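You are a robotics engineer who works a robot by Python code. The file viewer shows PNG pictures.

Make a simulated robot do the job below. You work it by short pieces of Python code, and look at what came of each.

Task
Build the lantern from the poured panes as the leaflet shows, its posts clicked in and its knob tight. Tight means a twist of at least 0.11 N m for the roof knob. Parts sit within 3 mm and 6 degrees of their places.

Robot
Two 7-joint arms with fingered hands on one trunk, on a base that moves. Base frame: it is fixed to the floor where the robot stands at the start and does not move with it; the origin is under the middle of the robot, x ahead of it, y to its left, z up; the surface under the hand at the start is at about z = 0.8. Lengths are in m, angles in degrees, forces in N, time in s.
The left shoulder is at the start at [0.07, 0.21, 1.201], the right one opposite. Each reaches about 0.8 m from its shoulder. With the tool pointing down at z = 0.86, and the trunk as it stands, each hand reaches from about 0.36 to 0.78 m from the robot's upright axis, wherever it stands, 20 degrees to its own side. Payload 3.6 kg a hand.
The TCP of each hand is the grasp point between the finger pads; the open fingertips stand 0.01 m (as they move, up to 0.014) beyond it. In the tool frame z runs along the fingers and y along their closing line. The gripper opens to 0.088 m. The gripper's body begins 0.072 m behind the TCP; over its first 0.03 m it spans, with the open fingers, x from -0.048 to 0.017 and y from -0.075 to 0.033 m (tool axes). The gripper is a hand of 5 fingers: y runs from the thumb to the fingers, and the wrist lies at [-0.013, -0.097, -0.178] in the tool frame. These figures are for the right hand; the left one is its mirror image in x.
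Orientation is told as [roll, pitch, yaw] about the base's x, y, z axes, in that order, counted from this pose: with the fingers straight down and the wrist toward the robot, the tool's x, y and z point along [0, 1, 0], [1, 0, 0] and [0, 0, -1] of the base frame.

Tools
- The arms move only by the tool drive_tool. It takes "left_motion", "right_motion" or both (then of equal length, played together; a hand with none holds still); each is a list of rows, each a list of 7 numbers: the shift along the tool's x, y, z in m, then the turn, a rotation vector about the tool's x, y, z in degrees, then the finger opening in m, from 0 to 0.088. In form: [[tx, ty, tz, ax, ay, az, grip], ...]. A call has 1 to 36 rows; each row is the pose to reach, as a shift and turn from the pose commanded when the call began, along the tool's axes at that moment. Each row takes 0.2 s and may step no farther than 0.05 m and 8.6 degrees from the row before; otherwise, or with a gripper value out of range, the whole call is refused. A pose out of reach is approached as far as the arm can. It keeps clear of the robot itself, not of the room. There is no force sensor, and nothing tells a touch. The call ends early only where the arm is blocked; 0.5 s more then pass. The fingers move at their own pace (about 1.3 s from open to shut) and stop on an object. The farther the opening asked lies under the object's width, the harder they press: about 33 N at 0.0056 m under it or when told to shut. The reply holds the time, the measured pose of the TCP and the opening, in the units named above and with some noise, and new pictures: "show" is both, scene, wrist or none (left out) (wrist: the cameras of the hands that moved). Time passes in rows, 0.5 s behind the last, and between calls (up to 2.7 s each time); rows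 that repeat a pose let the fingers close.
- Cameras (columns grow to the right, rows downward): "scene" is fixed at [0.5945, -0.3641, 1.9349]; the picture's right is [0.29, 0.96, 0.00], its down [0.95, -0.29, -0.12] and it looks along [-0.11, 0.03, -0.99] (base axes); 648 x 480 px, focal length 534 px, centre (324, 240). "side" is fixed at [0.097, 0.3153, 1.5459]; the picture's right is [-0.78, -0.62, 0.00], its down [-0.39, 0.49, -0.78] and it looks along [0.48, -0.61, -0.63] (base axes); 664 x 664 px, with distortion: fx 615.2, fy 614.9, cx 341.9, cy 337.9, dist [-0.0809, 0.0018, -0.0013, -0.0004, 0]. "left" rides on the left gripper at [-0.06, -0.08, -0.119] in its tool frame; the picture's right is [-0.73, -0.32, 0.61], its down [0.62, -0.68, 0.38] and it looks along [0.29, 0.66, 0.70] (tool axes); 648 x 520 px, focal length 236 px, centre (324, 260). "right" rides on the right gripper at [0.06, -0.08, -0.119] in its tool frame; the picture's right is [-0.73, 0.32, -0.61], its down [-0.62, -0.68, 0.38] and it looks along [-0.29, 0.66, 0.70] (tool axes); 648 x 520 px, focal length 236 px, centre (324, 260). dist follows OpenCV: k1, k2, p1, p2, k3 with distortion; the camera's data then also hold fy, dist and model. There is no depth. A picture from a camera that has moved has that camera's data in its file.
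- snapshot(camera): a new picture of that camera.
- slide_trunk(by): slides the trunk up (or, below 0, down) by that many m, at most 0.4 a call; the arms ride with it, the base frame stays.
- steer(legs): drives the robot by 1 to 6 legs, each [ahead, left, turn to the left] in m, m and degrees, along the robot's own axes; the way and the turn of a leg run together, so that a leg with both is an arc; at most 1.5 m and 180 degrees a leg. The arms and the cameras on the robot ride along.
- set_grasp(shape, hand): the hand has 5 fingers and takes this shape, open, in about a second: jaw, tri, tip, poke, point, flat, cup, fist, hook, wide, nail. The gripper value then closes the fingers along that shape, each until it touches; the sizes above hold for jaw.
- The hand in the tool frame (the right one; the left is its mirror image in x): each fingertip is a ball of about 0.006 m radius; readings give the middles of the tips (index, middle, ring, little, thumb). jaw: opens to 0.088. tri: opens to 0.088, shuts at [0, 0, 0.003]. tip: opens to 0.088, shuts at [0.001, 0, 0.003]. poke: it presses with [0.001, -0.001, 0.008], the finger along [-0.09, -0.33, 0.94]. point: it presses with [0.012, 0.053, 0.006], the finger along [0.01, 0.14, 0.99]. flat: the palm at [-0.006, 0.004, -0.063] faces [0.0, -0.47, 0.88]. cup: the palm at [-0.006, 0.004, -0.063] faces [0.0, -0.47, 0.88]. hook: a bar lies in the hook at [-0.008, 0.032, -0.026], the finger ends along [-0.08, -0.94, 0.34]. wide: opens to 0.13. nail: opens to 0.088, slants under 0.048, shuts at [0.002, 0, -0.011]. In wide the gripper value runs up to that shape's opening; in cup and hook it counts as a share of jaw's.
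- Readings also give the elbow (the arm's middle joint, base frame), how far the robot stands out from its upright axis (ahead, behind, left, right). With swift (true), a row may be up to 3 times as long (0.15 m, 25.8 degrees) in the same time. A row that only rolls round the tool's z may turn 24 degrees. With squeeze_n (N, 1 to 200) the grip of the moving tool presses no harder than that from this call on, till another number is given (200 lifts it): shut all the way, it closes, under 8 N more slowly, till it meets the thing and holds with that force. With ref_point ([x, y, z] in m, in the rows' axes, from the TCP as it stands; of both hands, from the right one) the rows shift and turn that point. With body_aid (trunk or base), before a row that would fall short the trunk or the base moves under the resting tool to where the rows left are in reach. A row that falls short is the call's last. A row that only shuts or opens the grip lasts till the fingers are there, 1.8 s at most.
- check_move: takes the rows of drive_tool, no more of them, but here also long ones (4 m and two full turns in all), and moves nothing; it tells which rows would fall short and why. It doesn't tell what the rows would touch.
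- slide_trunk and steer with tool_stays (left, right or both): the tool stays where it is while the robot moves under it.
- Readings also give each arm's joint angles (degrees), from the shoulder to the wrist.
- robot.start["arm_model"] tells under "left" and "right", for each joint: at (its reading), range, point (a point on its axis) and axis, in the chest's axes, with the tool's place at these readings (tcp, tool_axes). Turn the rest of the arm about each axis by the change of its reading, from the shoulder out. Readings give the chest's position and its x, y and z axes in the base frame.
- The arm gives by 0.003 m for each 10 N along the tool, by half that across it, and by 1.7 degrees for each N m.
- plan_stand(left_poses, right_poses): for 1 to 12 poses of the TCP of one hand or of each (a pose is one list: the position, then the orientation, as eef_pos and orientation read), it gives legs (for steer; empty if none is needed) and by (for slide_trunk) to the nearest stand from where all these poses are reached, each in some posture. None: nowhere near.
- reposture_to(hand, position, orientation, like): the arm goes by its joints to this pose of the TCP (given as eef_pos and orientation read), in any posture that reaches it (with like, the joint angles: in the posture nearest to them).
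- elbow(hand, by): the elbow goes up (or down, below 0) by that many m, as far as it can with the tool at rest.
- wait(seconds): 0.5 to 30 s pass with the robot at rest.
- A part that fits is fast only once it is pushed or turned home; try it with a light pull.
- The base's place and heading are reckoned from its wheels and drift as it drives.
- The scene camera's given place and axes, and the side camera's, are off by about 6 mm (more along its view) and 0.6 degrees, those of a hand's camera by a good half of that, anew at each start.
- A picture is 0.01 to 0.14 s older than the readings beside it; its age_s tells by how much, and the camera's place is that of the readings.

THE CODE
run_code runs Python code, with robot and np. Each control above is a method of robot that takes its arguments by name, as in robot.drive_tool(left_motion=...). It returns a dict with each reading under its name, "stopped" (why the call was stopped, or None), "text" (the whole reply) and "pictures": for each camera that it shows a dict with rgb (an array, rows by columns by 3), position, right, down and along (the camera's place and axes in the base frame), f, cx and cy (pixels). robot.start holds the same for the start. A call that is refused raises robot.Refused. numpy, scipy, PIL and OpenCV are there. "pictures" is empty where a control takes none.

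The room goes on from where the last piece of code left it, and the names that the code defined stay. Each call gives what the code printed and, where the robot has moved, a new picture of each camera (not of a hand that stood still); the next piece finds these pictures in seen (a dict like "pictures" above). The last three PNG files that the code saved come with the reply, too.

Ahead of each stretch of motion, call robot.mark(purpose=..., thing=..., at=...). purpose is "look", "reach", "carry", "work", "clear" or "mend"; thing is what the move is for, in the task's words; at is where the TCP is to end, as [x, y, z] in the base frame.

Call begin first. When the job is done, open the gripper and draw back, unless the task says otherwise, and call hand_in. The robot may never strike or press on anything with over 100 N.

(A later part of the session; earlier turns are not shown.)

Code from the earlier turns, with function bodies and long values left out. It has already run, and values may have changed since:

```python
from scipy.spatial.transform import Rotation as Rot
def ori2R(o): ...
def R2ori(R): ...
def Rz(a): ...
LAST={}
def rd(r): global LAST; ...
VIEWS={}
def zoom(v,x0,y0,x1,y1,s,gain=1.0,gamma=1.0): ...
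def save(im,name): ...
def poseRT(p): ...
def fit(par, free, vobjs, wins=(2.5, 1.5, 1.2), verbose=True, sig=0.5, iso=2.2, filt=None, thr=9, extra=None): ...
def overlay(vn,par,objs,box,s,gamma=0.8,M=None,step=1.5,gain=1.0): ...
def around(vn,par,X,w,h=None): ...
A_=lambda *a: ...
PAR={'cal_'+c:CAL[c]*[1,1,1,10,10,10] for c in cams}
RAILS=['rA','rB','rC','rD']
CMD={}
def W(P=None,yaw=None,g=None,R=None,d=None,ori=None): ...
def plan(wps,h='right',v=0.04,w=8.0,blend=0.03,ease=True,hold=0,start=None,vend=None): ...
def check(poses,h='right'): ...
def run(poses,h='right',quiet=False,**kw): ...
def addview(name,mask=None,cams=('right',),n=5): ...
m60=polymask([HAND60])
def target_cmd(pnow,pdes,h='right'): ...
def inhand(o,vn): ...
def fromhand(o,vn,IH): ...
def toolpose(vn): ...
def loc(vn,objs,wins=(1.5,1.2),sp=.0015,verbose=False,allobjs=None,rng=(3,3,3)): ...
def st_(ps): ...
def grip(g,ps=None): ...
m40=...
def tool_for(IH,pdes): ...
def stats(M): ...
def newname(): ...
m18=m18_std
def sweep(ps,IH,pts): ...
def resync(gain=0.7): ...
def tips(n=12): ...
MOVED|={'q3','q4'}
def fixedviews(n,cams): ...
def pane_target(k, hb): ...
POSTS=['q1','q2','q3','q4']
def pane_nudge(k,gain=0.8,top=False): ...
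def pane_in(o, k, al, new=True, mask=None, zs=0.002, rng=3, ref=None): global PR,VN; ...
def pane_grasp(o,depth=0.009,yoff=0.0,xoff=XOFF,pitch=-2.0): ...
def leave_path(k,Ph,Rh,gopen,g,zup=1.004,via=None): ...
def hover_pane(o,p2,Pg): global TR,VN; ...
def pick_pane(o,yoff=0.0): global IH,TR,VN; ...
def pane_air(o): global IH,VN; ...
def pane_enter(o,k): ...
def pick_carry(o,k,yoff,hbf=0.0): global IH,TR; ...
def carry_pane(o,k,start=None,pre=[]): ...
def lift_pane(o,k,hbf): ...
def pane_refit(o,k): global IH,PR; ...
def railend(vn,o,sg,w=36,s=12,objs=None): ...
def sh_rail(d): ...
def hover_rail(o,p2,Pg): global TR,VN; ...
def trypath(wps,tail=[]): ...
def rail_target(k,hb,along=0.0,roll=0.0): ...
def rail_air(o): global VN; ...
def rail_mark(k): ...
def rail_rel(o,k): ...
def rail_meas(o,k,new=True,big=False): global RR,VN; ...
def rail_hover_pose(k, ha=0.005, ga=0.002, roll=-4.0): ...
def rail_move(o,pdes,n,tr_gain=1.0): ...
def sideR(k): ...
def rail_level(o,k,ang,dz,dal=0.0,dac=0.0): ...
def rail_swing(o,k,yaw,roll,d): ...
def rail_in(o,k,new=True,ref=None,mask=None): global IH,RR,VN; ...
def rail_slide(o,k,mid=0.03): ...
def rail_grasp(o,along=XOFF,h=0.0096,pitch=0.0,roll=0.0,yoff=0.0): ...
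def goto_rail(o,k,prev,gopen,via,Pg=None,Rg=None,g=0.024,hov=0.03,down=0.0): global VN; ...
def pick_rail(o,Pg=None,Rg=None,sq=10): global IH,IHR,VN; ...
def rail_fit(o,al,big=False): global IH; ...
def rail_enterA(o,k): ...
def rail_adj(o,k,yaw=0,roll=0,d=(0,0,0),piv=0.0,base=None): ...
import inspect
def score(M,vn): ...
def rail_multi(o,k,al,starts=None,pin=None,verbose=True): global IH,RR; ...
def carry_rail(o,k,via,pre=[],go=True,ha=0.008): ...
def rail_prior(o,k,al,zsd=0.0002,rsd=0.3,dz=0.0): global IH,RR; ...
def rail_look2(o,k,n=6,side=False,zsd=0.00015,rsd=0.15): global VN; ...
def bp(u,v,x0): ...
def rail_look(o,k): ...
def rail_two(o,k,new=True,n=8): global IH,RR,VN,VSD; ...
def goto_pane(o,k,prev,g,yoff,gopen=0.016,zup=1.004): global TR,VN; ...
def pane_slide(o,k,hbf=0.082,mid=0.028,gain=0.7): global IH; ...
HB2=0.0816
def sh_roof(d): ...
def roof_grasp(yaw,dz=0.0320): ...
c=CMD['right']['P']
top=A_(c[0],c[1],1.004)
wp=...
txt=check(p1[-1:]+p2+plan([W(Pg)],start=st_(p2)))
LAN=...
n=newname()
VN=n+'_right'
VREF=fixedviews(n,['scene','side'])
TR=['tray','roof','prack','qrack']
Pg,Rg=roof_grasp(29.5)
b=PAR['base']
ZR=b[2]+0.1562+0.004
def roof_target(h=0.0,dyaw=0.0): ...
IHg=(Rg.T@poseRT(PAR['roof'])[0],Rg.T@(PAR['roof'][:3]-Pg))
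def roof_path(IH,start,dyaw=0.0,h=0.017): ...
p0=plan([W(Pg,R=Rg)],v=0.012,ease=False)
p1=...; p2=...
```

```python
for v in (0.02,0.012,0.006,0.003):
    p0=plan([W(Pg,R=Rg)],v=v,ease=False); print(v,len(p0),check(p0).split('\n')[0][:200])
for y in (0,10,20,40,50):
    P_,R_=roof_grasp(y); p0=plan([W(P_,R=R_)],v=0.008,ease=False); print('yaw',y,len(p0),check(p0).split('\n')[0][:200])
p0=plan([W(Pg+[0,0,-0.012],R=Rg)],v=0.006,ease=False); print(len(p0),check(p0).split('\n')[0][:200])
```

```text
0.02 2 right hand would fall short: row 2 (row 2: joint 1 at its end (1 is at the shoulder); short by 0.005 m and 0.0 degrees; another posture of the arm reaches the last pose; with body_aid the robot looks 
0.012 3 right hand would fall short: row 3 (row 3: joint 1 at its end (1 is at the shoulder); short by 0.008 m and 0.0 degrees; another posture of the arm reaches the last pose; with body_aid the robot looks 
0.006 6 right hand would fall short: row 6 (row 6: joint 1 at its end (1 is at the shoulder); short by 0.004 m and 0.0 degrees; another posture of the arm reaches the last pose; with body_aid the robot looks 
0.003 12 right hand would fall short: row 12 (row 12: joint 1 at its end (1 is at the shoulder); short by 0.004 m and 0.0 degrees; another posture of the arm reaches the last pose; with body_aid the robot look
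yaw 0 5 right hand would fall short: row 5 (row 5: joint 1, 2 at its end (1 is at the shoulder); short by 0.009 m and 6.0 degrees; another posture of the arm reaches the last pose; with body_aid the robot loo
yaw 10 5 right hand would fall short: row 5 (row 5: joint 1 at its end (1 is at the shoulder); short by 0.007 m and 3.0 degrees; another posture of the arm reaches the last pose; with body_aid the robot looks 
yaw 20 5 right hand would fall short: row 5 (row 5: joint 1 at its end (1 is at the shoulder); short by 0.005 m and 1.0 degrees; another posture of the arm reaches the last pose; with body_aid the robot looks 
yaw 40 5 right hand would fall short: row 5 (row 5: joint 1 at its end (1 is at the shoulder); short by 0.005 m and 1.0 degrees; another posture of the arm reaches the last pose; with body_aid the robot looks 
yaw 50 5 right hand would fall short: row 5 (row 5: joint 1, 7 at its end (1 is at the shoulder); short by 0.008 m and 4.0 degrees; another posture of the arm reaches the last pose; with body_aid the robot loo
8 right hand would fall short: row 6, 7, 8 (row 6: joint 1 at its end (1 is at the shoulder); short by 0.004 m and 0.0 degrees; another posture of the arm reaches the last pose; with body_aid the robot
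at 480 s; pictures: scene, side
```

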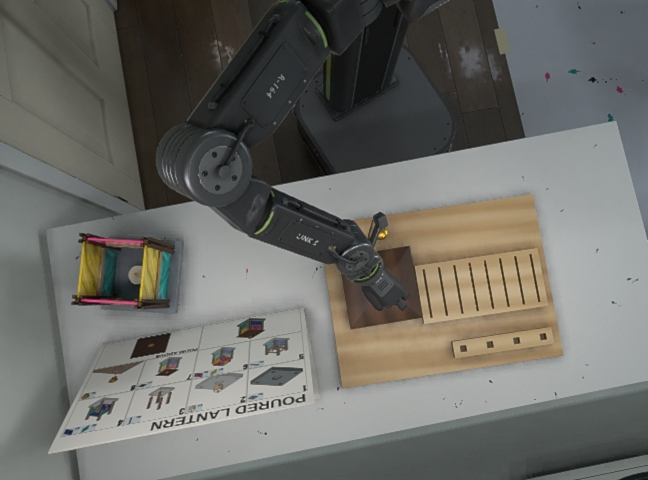

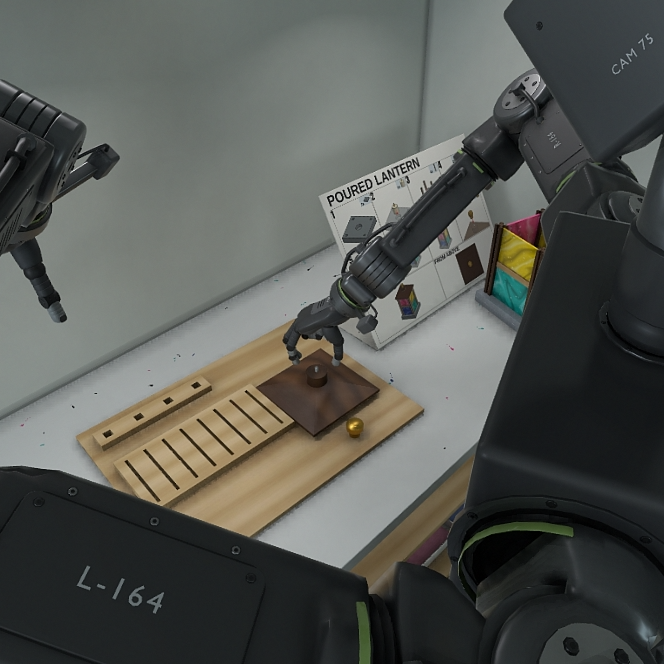

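```python
import dis
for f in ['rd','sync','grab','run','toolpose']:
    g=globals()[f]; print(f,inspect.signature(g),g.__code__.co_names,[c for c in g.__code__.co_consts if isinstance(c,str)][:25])
print([kk for kk in LAST.keys()]); print(CMD)
```

```text
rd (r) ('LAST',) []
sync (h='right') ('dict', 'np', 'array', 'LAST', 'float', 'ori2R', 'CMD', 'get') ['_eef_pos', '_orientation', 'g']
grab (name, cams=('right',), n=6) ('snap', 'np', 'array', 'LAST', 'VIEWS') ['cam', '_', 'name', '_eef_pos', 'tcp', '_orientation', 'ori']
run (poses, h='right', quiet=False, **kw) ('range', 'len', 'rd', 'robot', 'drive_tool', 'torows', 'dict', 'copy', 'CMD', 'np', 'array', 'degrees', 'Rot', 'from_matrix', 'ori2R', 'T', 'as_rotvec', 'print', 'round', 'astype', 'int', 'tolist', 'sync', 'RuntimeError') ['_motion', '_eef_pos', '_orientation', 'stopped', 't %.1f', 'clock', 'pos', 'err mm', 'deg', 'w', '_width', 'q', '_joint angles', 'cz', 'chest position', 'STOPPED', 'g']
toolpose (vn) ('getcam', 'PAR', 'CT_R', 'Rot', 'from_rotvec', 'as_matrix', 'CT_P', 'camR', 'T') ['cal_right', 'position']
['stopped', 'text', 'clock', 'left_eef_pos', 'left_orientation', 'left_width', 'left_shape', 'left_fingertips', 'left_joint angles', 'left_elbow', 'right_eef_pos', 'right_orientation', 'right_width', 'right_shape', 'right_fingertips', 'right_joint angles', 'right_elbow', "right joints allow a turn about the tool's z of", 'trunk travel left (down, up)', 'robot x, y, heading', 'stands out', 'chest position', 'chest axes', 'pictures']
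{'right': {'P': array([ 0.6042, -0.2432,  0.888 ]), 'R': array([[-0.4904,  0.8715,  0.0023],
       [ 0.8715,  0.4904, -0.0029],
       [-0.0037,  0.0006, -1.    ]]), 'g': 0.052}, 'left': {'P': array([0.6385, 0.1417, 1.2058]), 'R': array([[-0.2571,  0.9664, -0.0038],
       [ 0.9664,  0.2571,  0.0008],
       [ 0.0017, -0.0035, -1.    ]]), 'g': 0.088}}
at 480 s; pictures: none, as the robot has not moved
```

```python
def trunk(by):
    z0=LAST['chest position'][2]; r=robot.slide_trunk(by=by); rd(r)
    dz=LAST['chest position'][2]-z0
    for h in CMD: CMD[h]['P']=CMD[h]['P']+[0,0,by]
    print('trunk',round(dz,4),'t',LAST['clock'],LAST['right_eef_pos'],LAST['right_orientation'],LAST['stopped'],np.round(LAST['right_joint angles']))
trunk(-0.026)
n=newname(); addview(n,m40|m60,('right',),n=6); VN=n+'_right'
loc(VN,TR,allobjs=TR); print('tool-cmd',np.round((toolpose(VN)[0]-CMD['right']['P'])*1000,1),'to go',np.round((Pg-toolpose(VN)[0])*1000,1))
print(check(plan([W(Pg+[0,0,-0.005],R=Rg)],v=0.005,ease=False)).split('\n')[0][:200])
save(overlay(VN,PAR,TR,(200,200,420,420),5,gamma=0.6),'a.png')
```

```text
trunk -0.0265 t 480.8 [0.6039, -0.2431, 0.8623] [-0.2, -0.1, 29.3] None [-66. 111.  22. 112.  24. -20.  77.]
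 loc v201_right n 1083 med 0.09 inl 0.95 [-0.  -0.2  1. ] [ 0.12  0.09 -0.05]
tool-cmd [ 0.  -0.6  0.6] to go [ -0.2   1.  -10.1]
every row is in reach
at 481 s; pictures: scene, right, left, side, a.png
```

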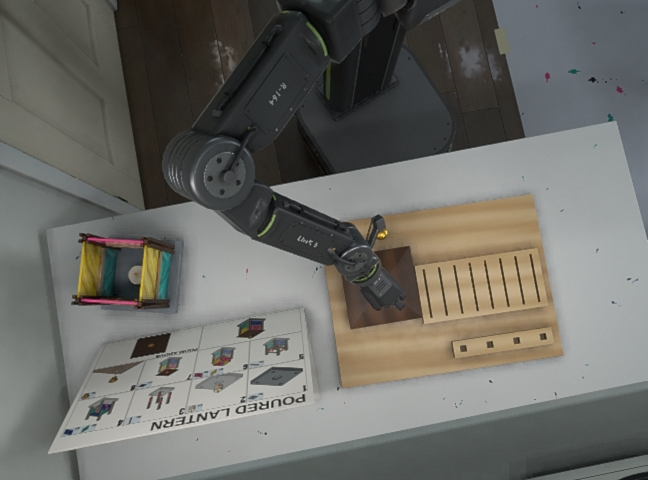

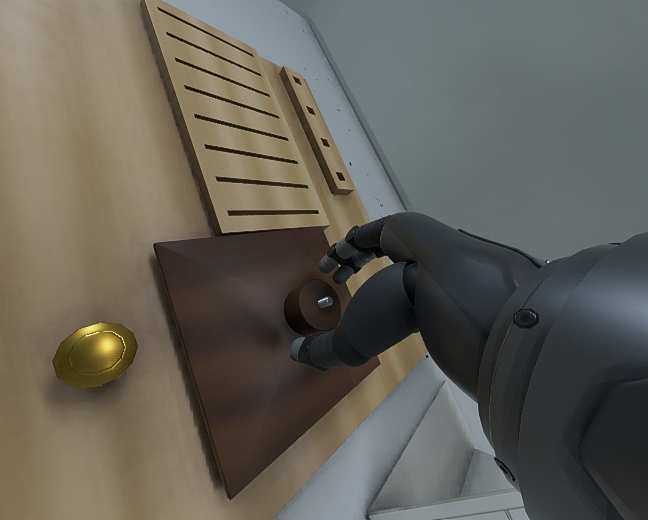

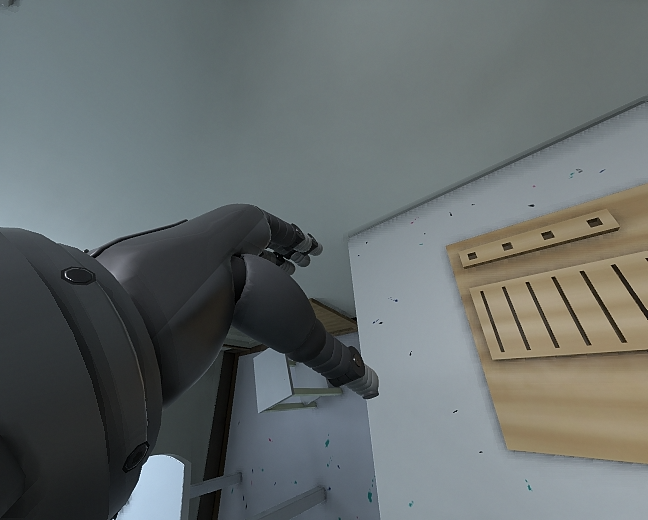

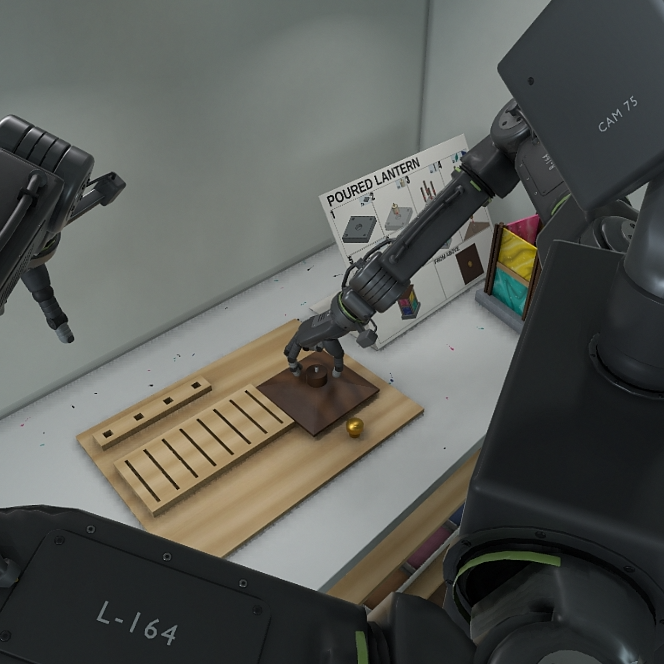

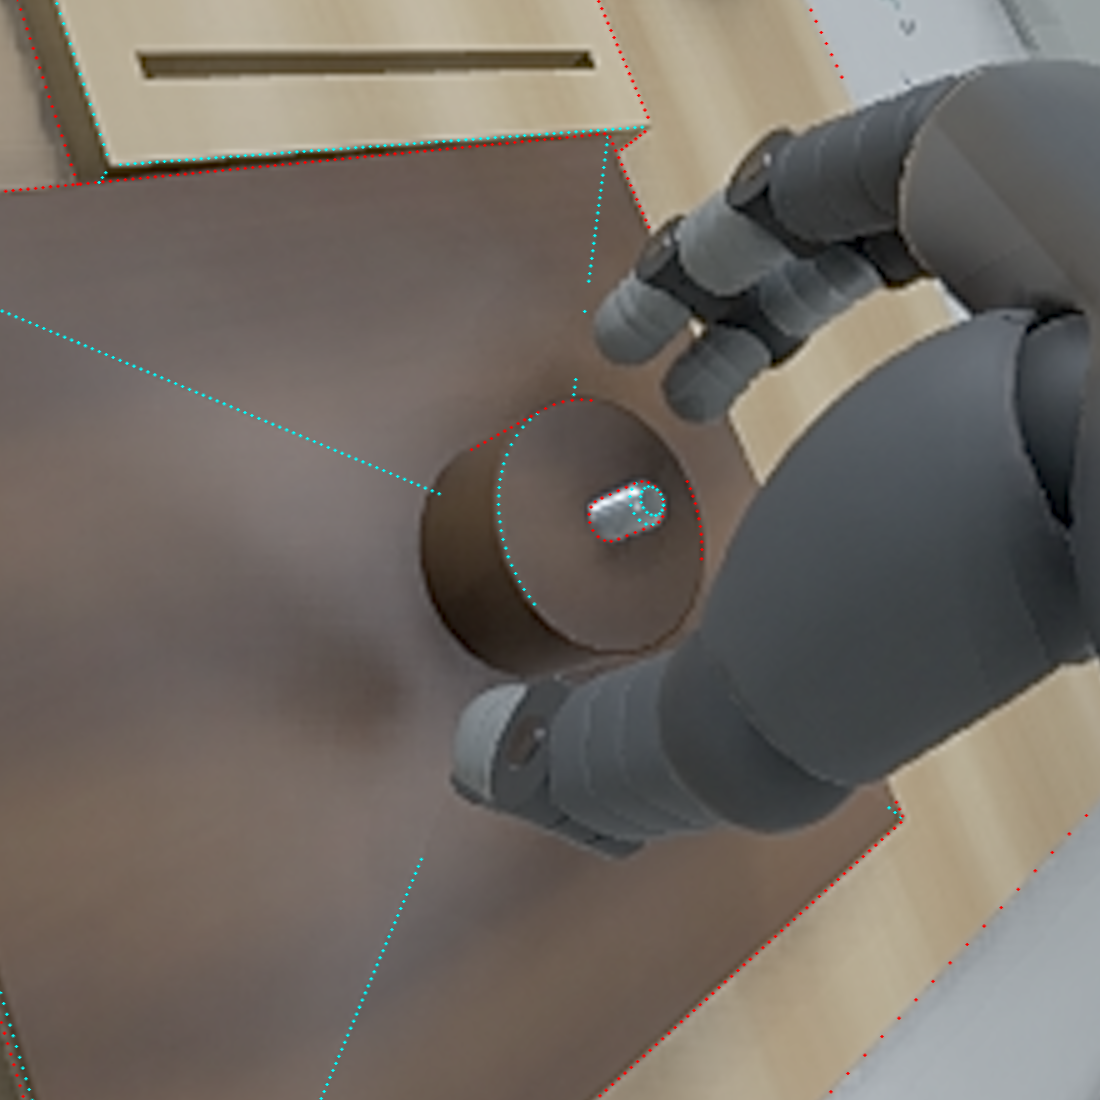

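```python
VKN2=VN
resync(0.8); Pg,Rg=roof_grasp(29.5,dz=0.0310)
p1=plan([W(Pg,R=Rg)],v=0.005,ease=False); p1+=grip(0.0,p1)
assert check(p1).startswith('every')
run(p1,squeeze_n=18)
n=newname(); addview(n,m40,('right',),n=6); VN=n+'_right'
loc(VN,['tray','prack','qrack'],allobjs=TR); old=PAR['roof'].copy()
M,SD=fit(PAR,{'roof':(range(6),None,[.002,.002,.001,2,1,1])},{VN:(['roof'],TR)},wins=(3,2,1.5,1.2),verbose=False,thr=5)
IH=inhand('roof',VN); print(np.round(PAR['roof'],4),np.round((PAR['roof']-old)*[1e3,1e3,1e3,1,1,1],1),stats(M),'inhand',np.round(IH[1]*1000,1),'tool-cmd',np.round((toolpose(VN)[0]-CMD['right']['P'])*1000,1),np.round(tips(4)*1000,1).tolist())
save(overlay(VN,PAR,TR,(140,200,420,520),4,gamma=0.6),'a.png')
```

```text
t 483.7 pos [ 0.6037 -0.243   0.8517] [-0.1, 0.0, 29.8] err mm [-0.3 -0.2  0.3] deg [-0.1 -0.   0.3] w 0.028 q [-67, 115, 20, 110, 12, -18, 91] cz 1.2284
 loc v202_right n 660 med 0.08 inl 1.00 [-0.3  0.7  0.2] [ 0.09  0.03 -0.08]
[ 0.6048 -0.2439  0.8204 -8.1843  0.1435 -0.0919] [-0.1 -0.2 -0.1 -0.6  0.2 -0.2] {'v202_right': (396, 0.07, 0.96)} inhand [-0.8  0.2 31.6] tool-cmd [ 0.1 -0.5  0.5] [[7.3, 19.7, 2.8], [-6.9, 20.9, 2.8], [-21.2, -5.6, -52.2], [-30.1, -7.2, -56.2], [0.2, -21.1, 1.8]]
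at 484 s; pictures: scene, right, side, a.png
```

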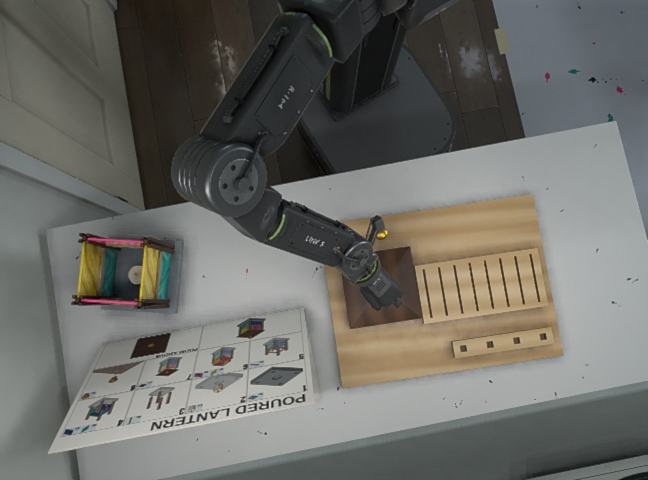

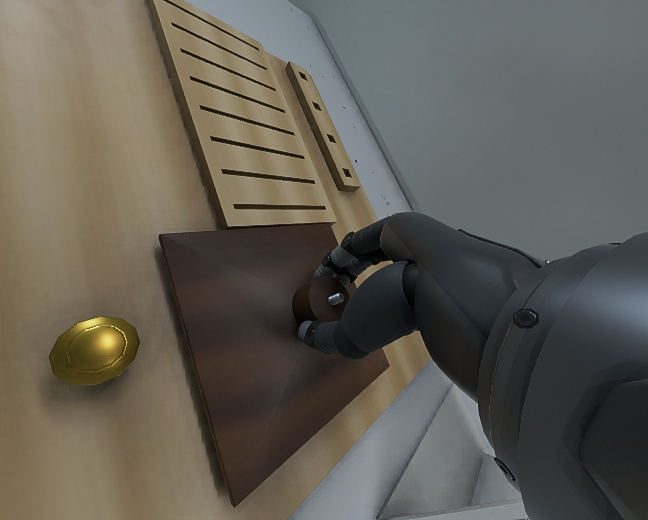

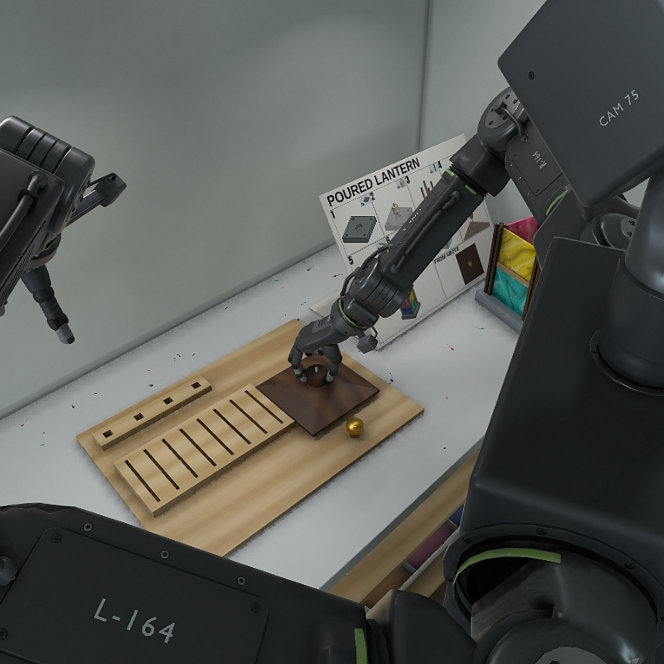

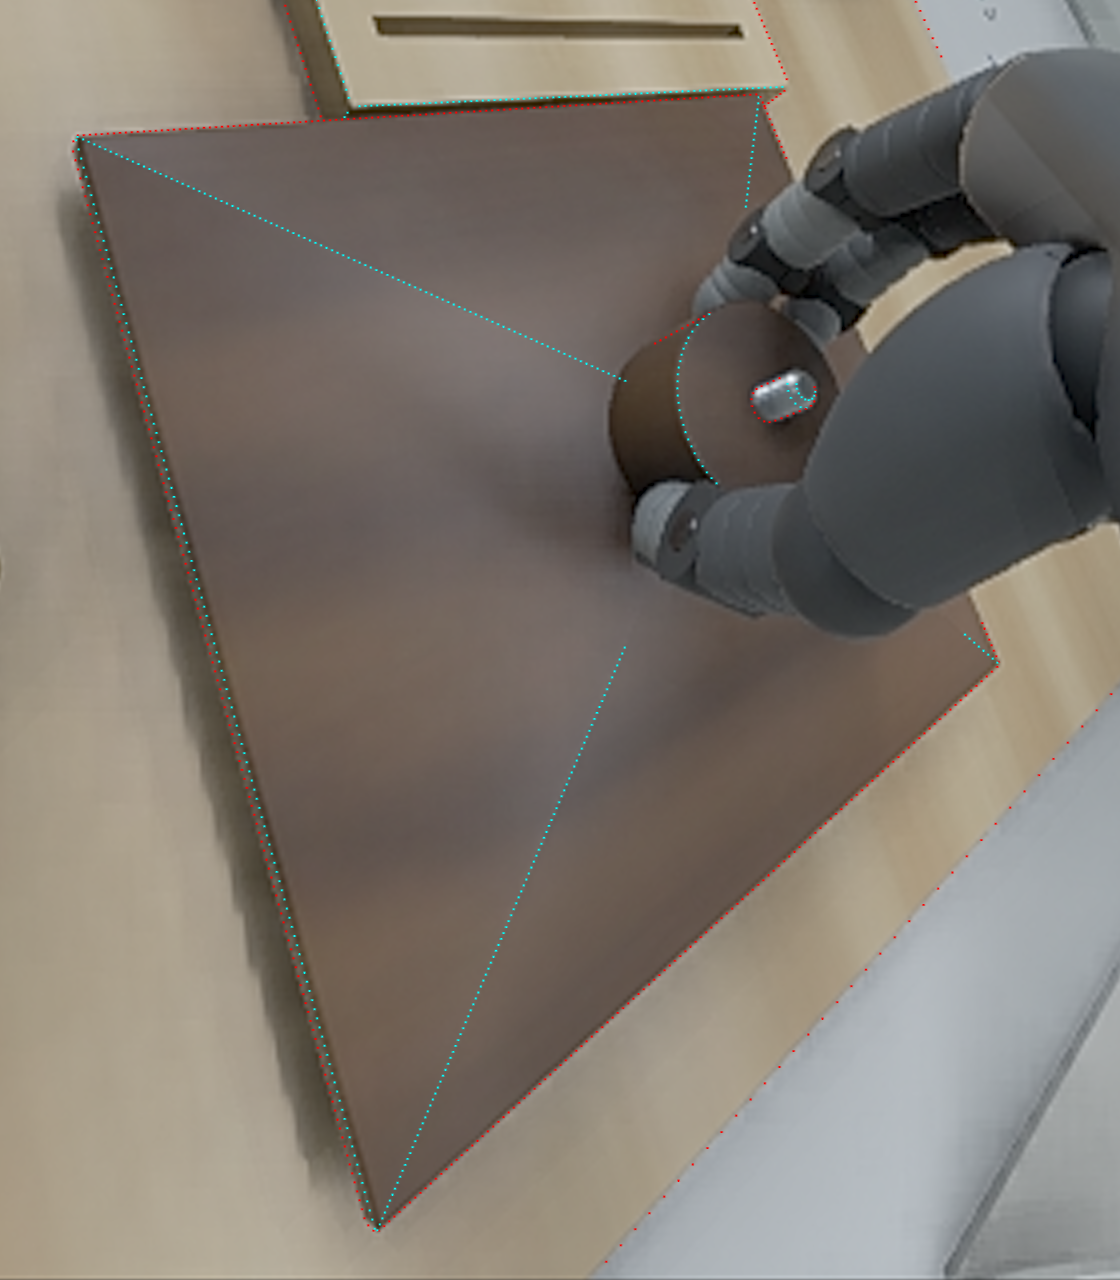

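```python
VKN3=VN
for dy in (0,-90):
    p1,p2=roof_path(IH,CMD['right'],dy,h=0.018)
    ps=p1+p2+plan([W(d=[0,0,-0.02])],start=st_(p2))
    print(dy,len(ps),check(ps).split('\n')[0][:300],'leaflet',round(min(x[1] for x in sweep(p2,IH,[(sx*.075,sy*.075,0) for sx in(-1,1) for sy in (-1,1)])),3))
    print([np.round(p[0],3).tolist() for p in p2[::2]])
```

```text
0 22 every row is in reach leaflet 0.049
[[0.602, -0.246, 0.883], [0.578, -0.275, 0.937], [0.543, -0.32, 0.98], [0.518, -0.378, 1.008], [0.496, -0.441, 1.032], [0.475, -0.504, 1.054], [0.461, -0.573, 1.057], [0.447, -0.643, 1.058], [0.44, -0.696, 1.039]]
-90 23 every row is in reach leaflet 0.05
[[0.602, -0.246, 0.883], [0.579, -0.274, 0.936], [0.545, -0.318, 0.978], [0.519, -0.374, 1.007], [0.498, -0.436, 1.03], [0.476, -0.497, 1.053], [0.464, -0.557, 1.056], [0.453, -0.616, 1.058], [0.443, -0.676, 1.049], [0.44, -0.706, 1.034]]
at 484 s; pictures: scene, side
```

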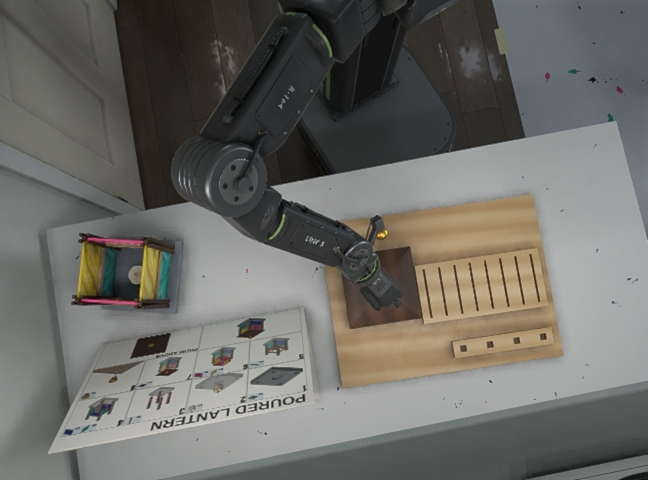

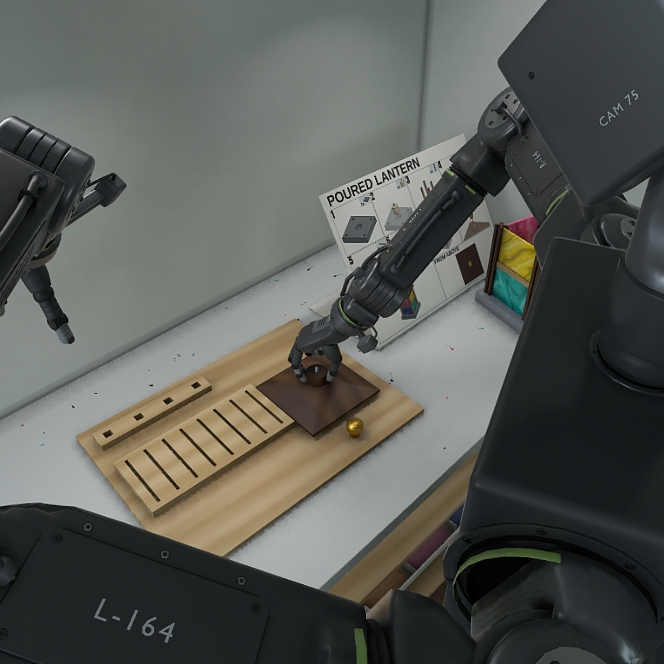

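```python
Pd,Rd=tool_for(IH,roof_target(0.0)); robot.mark(purpose='carry',thing='roof',at=list(Pd))
p1,p2=roof_path(IH,CMD['right'],0,h=0.018)
run(p1+p2[:2])
n=newname(); addview(n,m40,('right','side'),n=4); VN=n+'_right'; vs=fixedviews(n,['side'])
fromhand('roof',VN,IH); loc(VN,['tray','prack','qrack'],allobjs=TR); fromhand('roof',VN,IH)
M,SD=fit(PAR,{'roof':(range(6),None,[.002,.002,.002,3,3,3])},{VN:(['roof'],TR)},wins=(4,3,2,1.5,1.2),verbose=False,thr=5)
IH=inhand('roof',VN); print(np.round(PAR['roof'],4),stats(M),'inhand',np.round(IH[1]*1000,1),'tool-cmd',np.round((toolpose(VN)[0]-CMD['right']['P'])*1000,1))
save(overlay(VN,PAR,TR,(140,200,420,520),4,gamma=0.6),'a.png'); save(zoom(VIEWS[vs[0]],240,310,400,450,7,gamma=0.6),'b.png')
```

```text
t 485.5 pos [ 0.595  -0.2512  0.9137] [0.0, 0.0, 29.3] err mm [ 0.1  3.  -0.9] deg [ 0.   0.  -0.1] w 0.0277 q [-42, 117, 0, 118, 22, -16, 86] cz 1.2283
 loc v203_right n 794 med 0.09 inl 0.98 [0.7 1.9 1. ] [ 0.11 -0.04  0.06]
[ 0.596  -0.2525  0.8822 -9.2319  0.4291  0.4823] {'v203_right': (417, 0.09, 0.95)} inhand [-0.6  0.1 32. ] tool-cmd [ 0.7  2.1 -0.3]
at 485 s; pictures: scene, right, side, a.png, b.png
```

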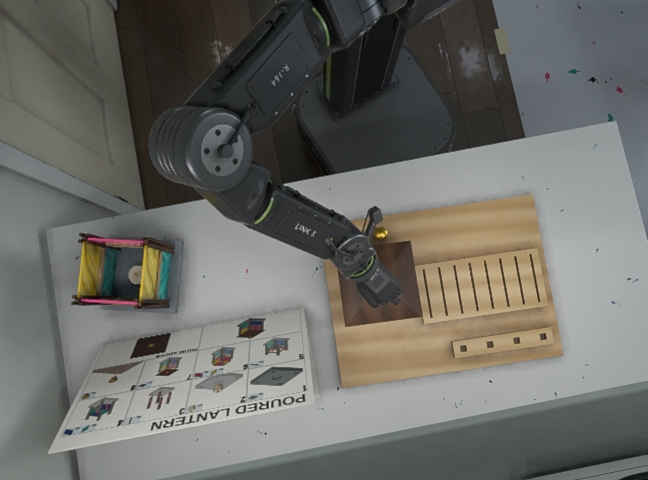

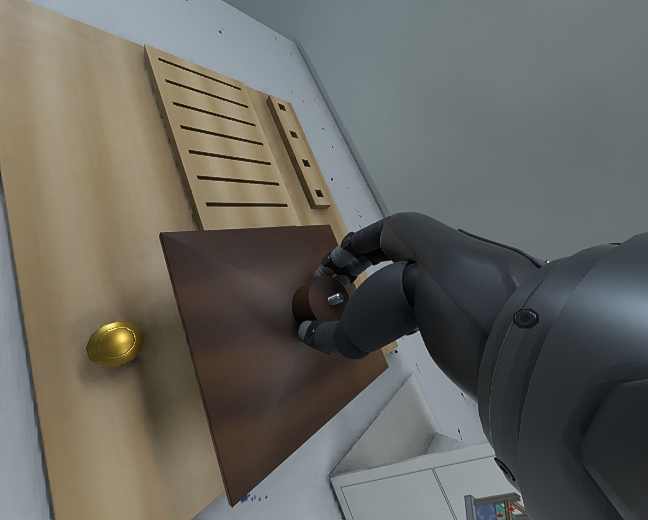

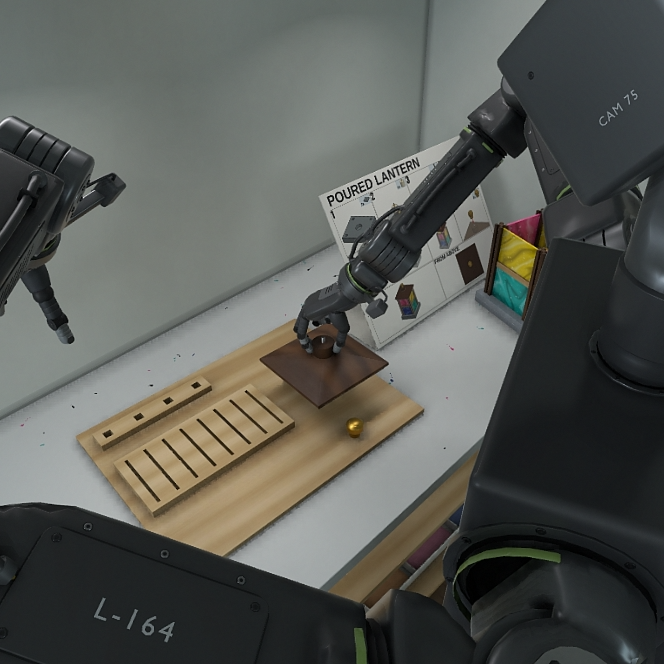

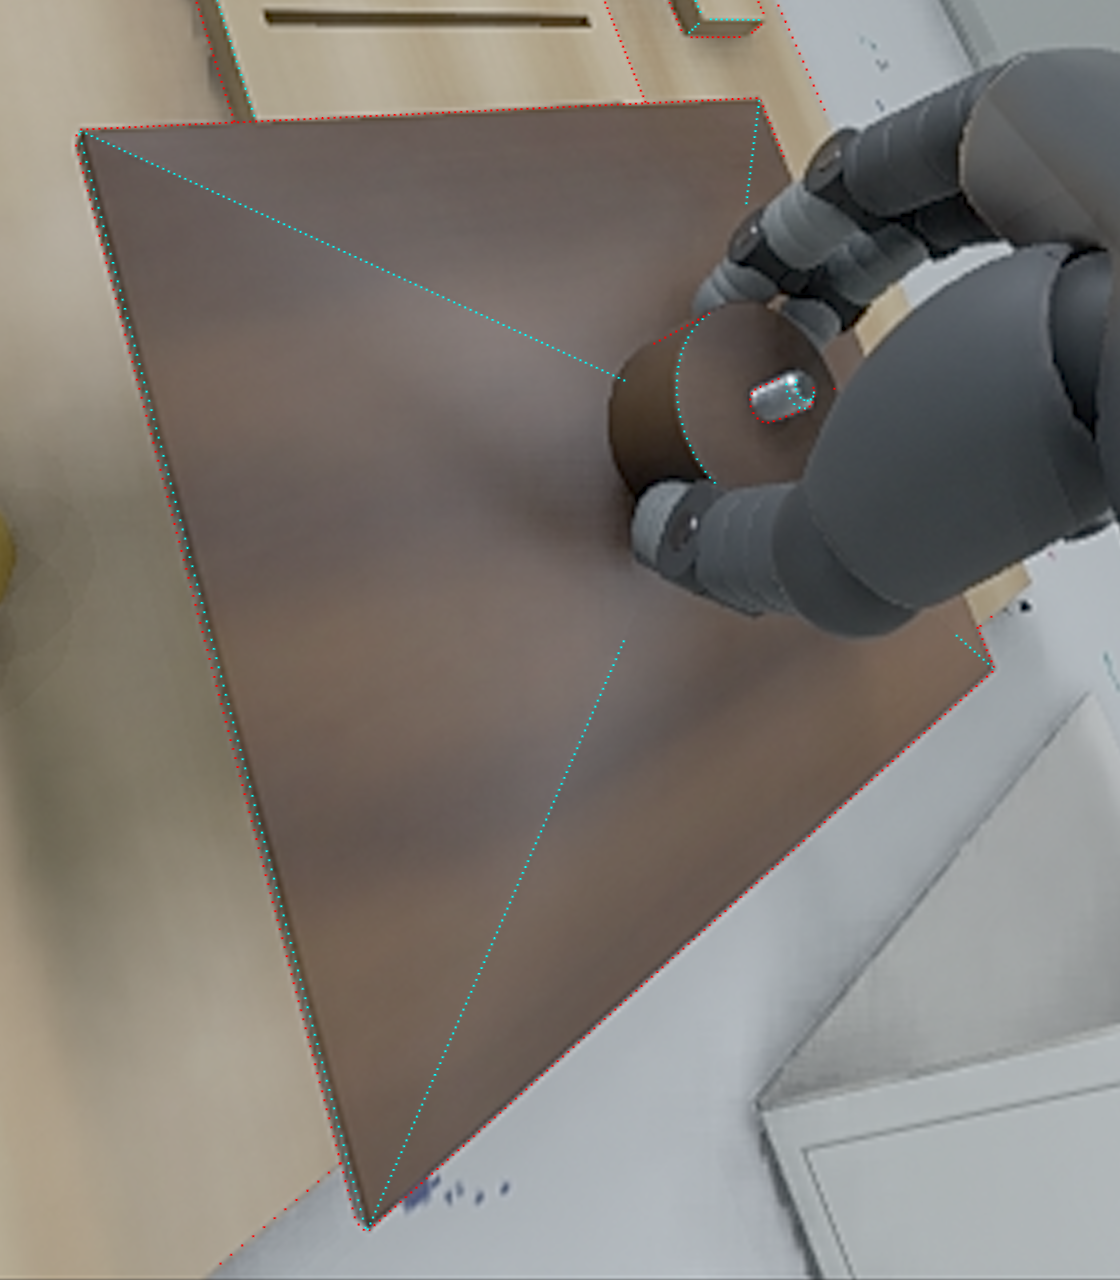

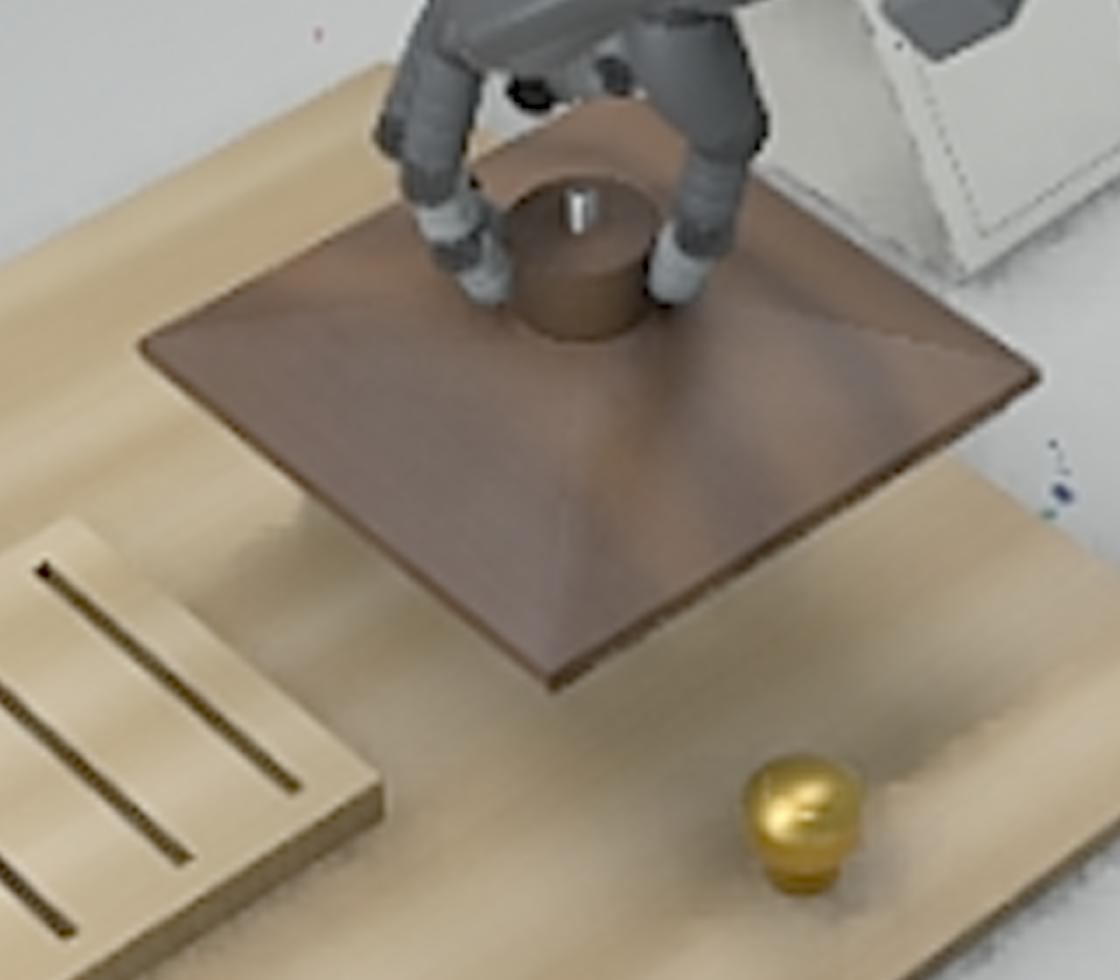

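```python
Pd,Rd=tool_for(IH,roof_target(0.018)); y=R2ori(Rd)[2]
p2=plan([W([0.535,-0.33,0.99],29.5+(y-29.5)*0.25),W([0.475,-0.50,1.055],29.5+(y-29.5)*0.6),W(Pd+[0.006,0.05,0.025],R=Rd),W(Pd,R=Rd)],blend=0.025,v=0.036)
txt=check(p2+plan([W(d=[0,0,-0.022])],start=st_(p2))); assert txt.startswith('every'),txt
run(p2)
def roof_rel():
    Rb=Rz(b[3]); Rp,tp=poseRT(PAR['roof']); d=Rb.T@(tp-A_(b[0],b[1],ZR))*1000; r=np.degrees(Rot.from_matrix(Rb.T@Rp).as_rotvec())
    return np.round(np.r_[d,r],2)
def roof_meas(new=True,mask=None,held=True,n=8):
    global VN,IH,VSS
    if new:
        nm=newname(); addview(nm,m40 if mask is None else mask,('right','scene','side'),n=n); VN=nm+'_right'; VSS=fixedviews(nm,['scene','side'])
        for v_,r_ in zip(VSS,VREF): PAR['v_'+v_]=PAR['v_'+r_].copy()
    al=LAN+['roof'] if 'roof' not in LAN else LAN
    if held: fromhand('roof',VN,IH)
    loc(VN,['base']+POSTS+RAILS,allobjs=al)
    if held: fromhand('roof',VN,IH)
    M,SD=fit(PAR,{'roof':(range(6),None,[.002,.002,.002,3,3,3])},{VN:(['roof'],al)},wins=(4,3,2,1.5,1.2),verbose=False,thr=5)
    if held: IH=inhand('roof',VN)
    r1=roof_rel(); p_=PAR['roof'].copy(); print(' hand cam',r1,stats(M),'inhand',np.round(inhand('roof',VN)[1]*1000,1),'tool-cmd',np.round((toolpose(VN)[0]-CMD['right']['P'])*1000,1))
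    M,SD=fit(PAR,{'roof':(range(6),None,[.003,.003,.002,3,.5,.5])},{v_:(['roof'],al) for v_ in VSS},wins=(2,1.5,1.2),verbose=False,thr=5)
    print(' fixed   ',roof_rel(),stats(M)); PAR['roof']=p_
    save(overlay(VN,PAR,al,(100,200,420,520),4,gamma=0.6),'a.png')
    save(np.hstack([overlay(v_,PAR,al,around(v_,PAR,PAR['base'][:3]+[0,0,.12],140,140),5) for v_ in VSS]),'b.png')
print(RAILS); MOVED.add('roof'); TR=['tray','prack','qrack']
roof_meas()
```

```text
t 489.5 pos [ 0.4394 -0.7063  1.0359] [-0.3, -0.1, 18.9] err mm [ 1.1 -0.9  1.4] deg [0.2 0.2 0.4] w 0.0277 q [22, 117, -89, 58, 15, 62, 79] cz 1.2269
['rA', 'rB', 'rC', 'rD']
 loc v204_right n 514 med 0.13 inl 0.91 [ 1.7 -0.8  0.3] [ 0.05 -0.2  -0.14]
 hand cam [ 2.43  1.38 19.08  0.05  0.49 -0.82] {'v204_right': (371, 0.09, 0.95)} inhand [-0.8  0.3 32.5] tool-cmd [2.8 0.5 1.5]
 fixed    [ 2.29  1.41 18.09  0.09  0.45 -1.02] {'v204_scene': (254, 0.19, 0.89), 'v204_side': (145, 0.18, 0.83)}
at 489 s; pictures: scene, right, side, a.png, b.png
```

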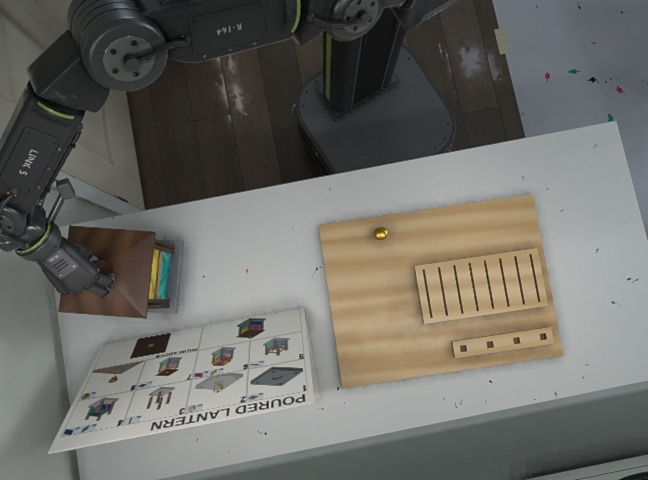

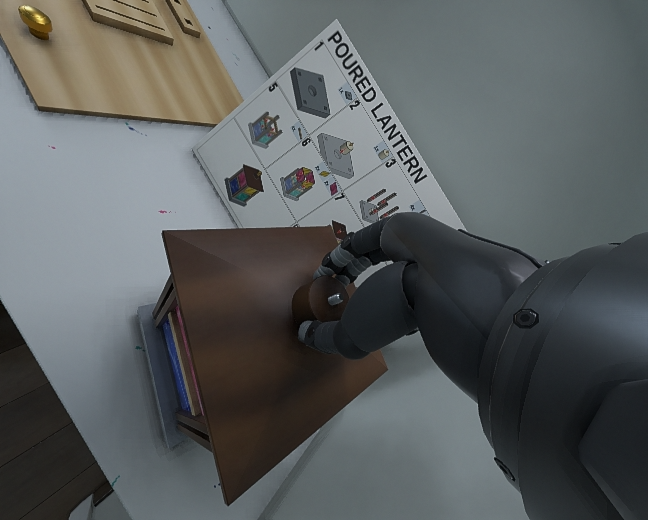

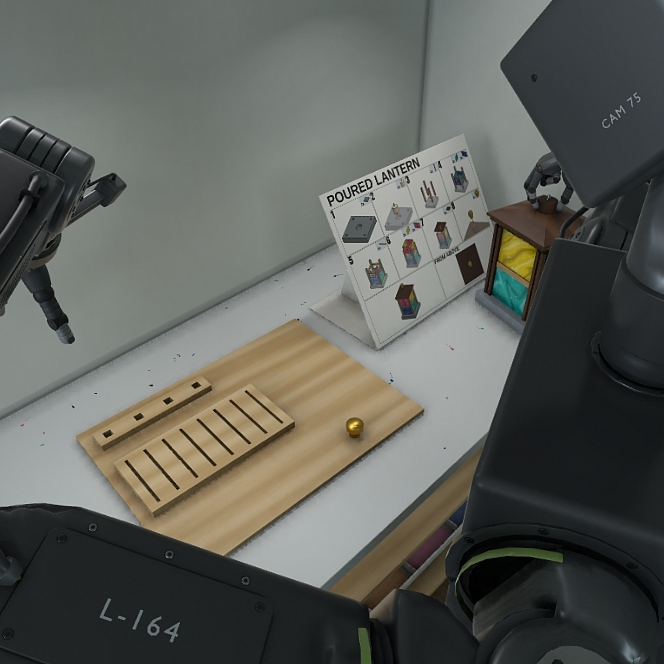

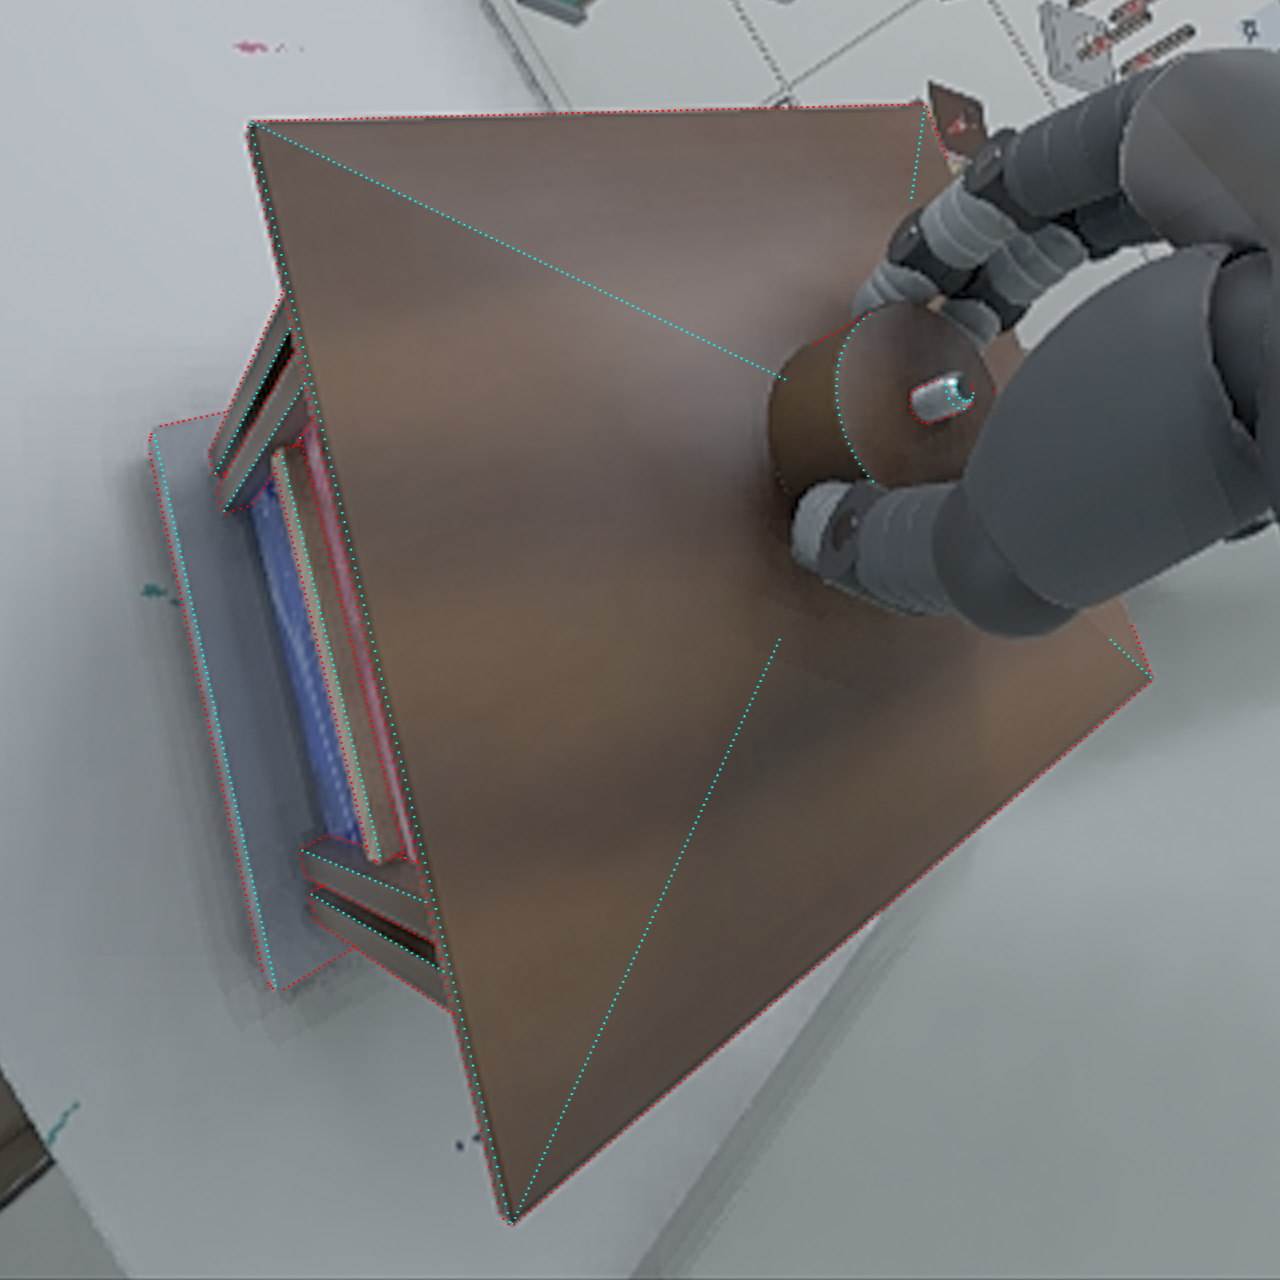

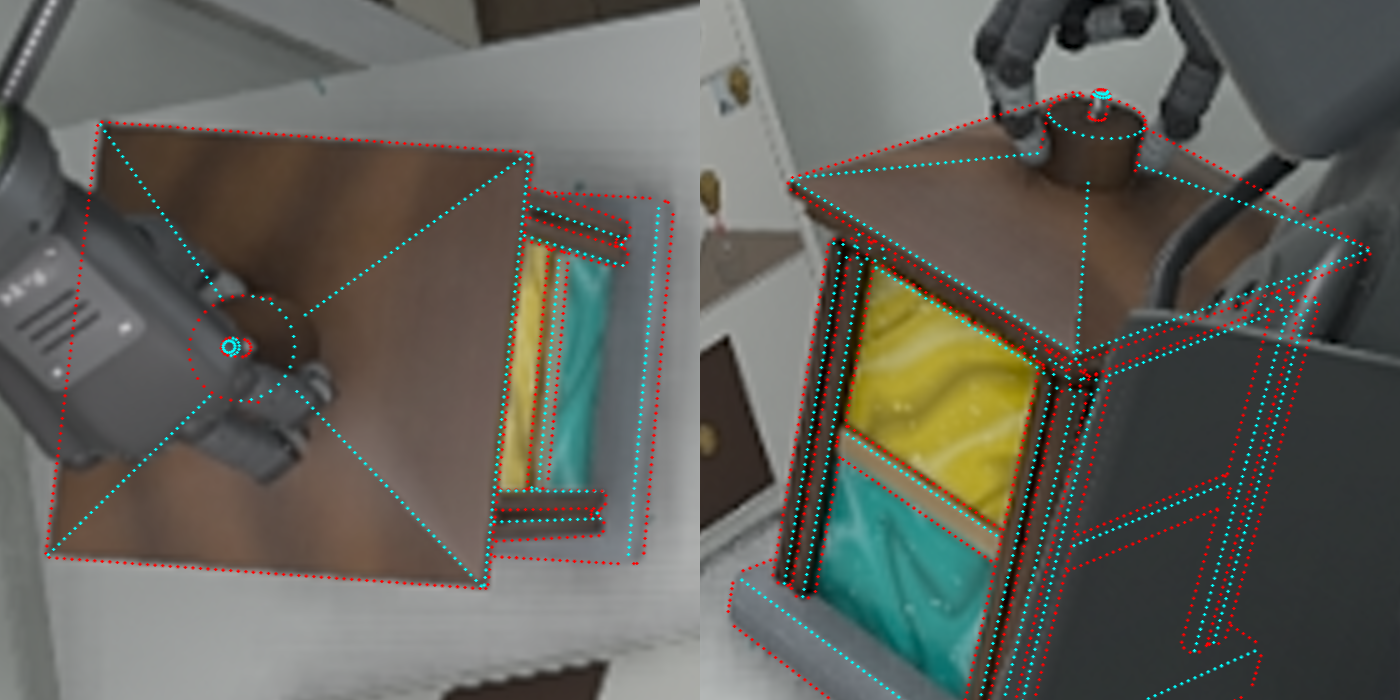

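```python
print(LAST['right_elbow'])
save(zoom(VIEWS[VSS[1]],475,185,575,265,14,gamma=0.55),'c.png')
P_,R_=target_cmd(PAR['roof'],roof_target(0.0125))
run(plan([W(P_,R=R_)],v=0.004,w=1.5,ease=False)); roof_meas()
save(zoom(VIEWS[VSS[1]],475,185,575,265,14,gamma=0.55),'c.png')
```

```text
[0.2305, -0.504, 1.3324]
t 490.3 pos [ 0.4362 -0.7067  1.0275] [-0.7, -0.5, 19.4] err mm [ 0.9 -0.9 -0.4] deg [0.2 0.1 0. ] w 0.0277 q [24, 116, -91, 58, 16, 61, 77] cz 1.2269
 loc v205_right n 552 med 0.13 inl 0.93 [ 1.2 -1.1 -0.2] [ 0.11 -0.19 -0.17]
 hand cam [-0.45 -1.09 11.69  0.02 -0.14 -0.24] {'v205_right': (374, 0.08, 0.95)} inhand [-0.8  0.2 32.5] tool-cmd [ 1.9 -0.4  0.8]
 fixed    [-0.57 -0.99 11.09 -0.02 -0.21 -0.43] {'v205_scene': (254, 0.21, 0.87), 'v205_side': (135, 0.2, 0.78)}
at 490 s; pictures: scene, right, side, a.png, b.png, c.png
```

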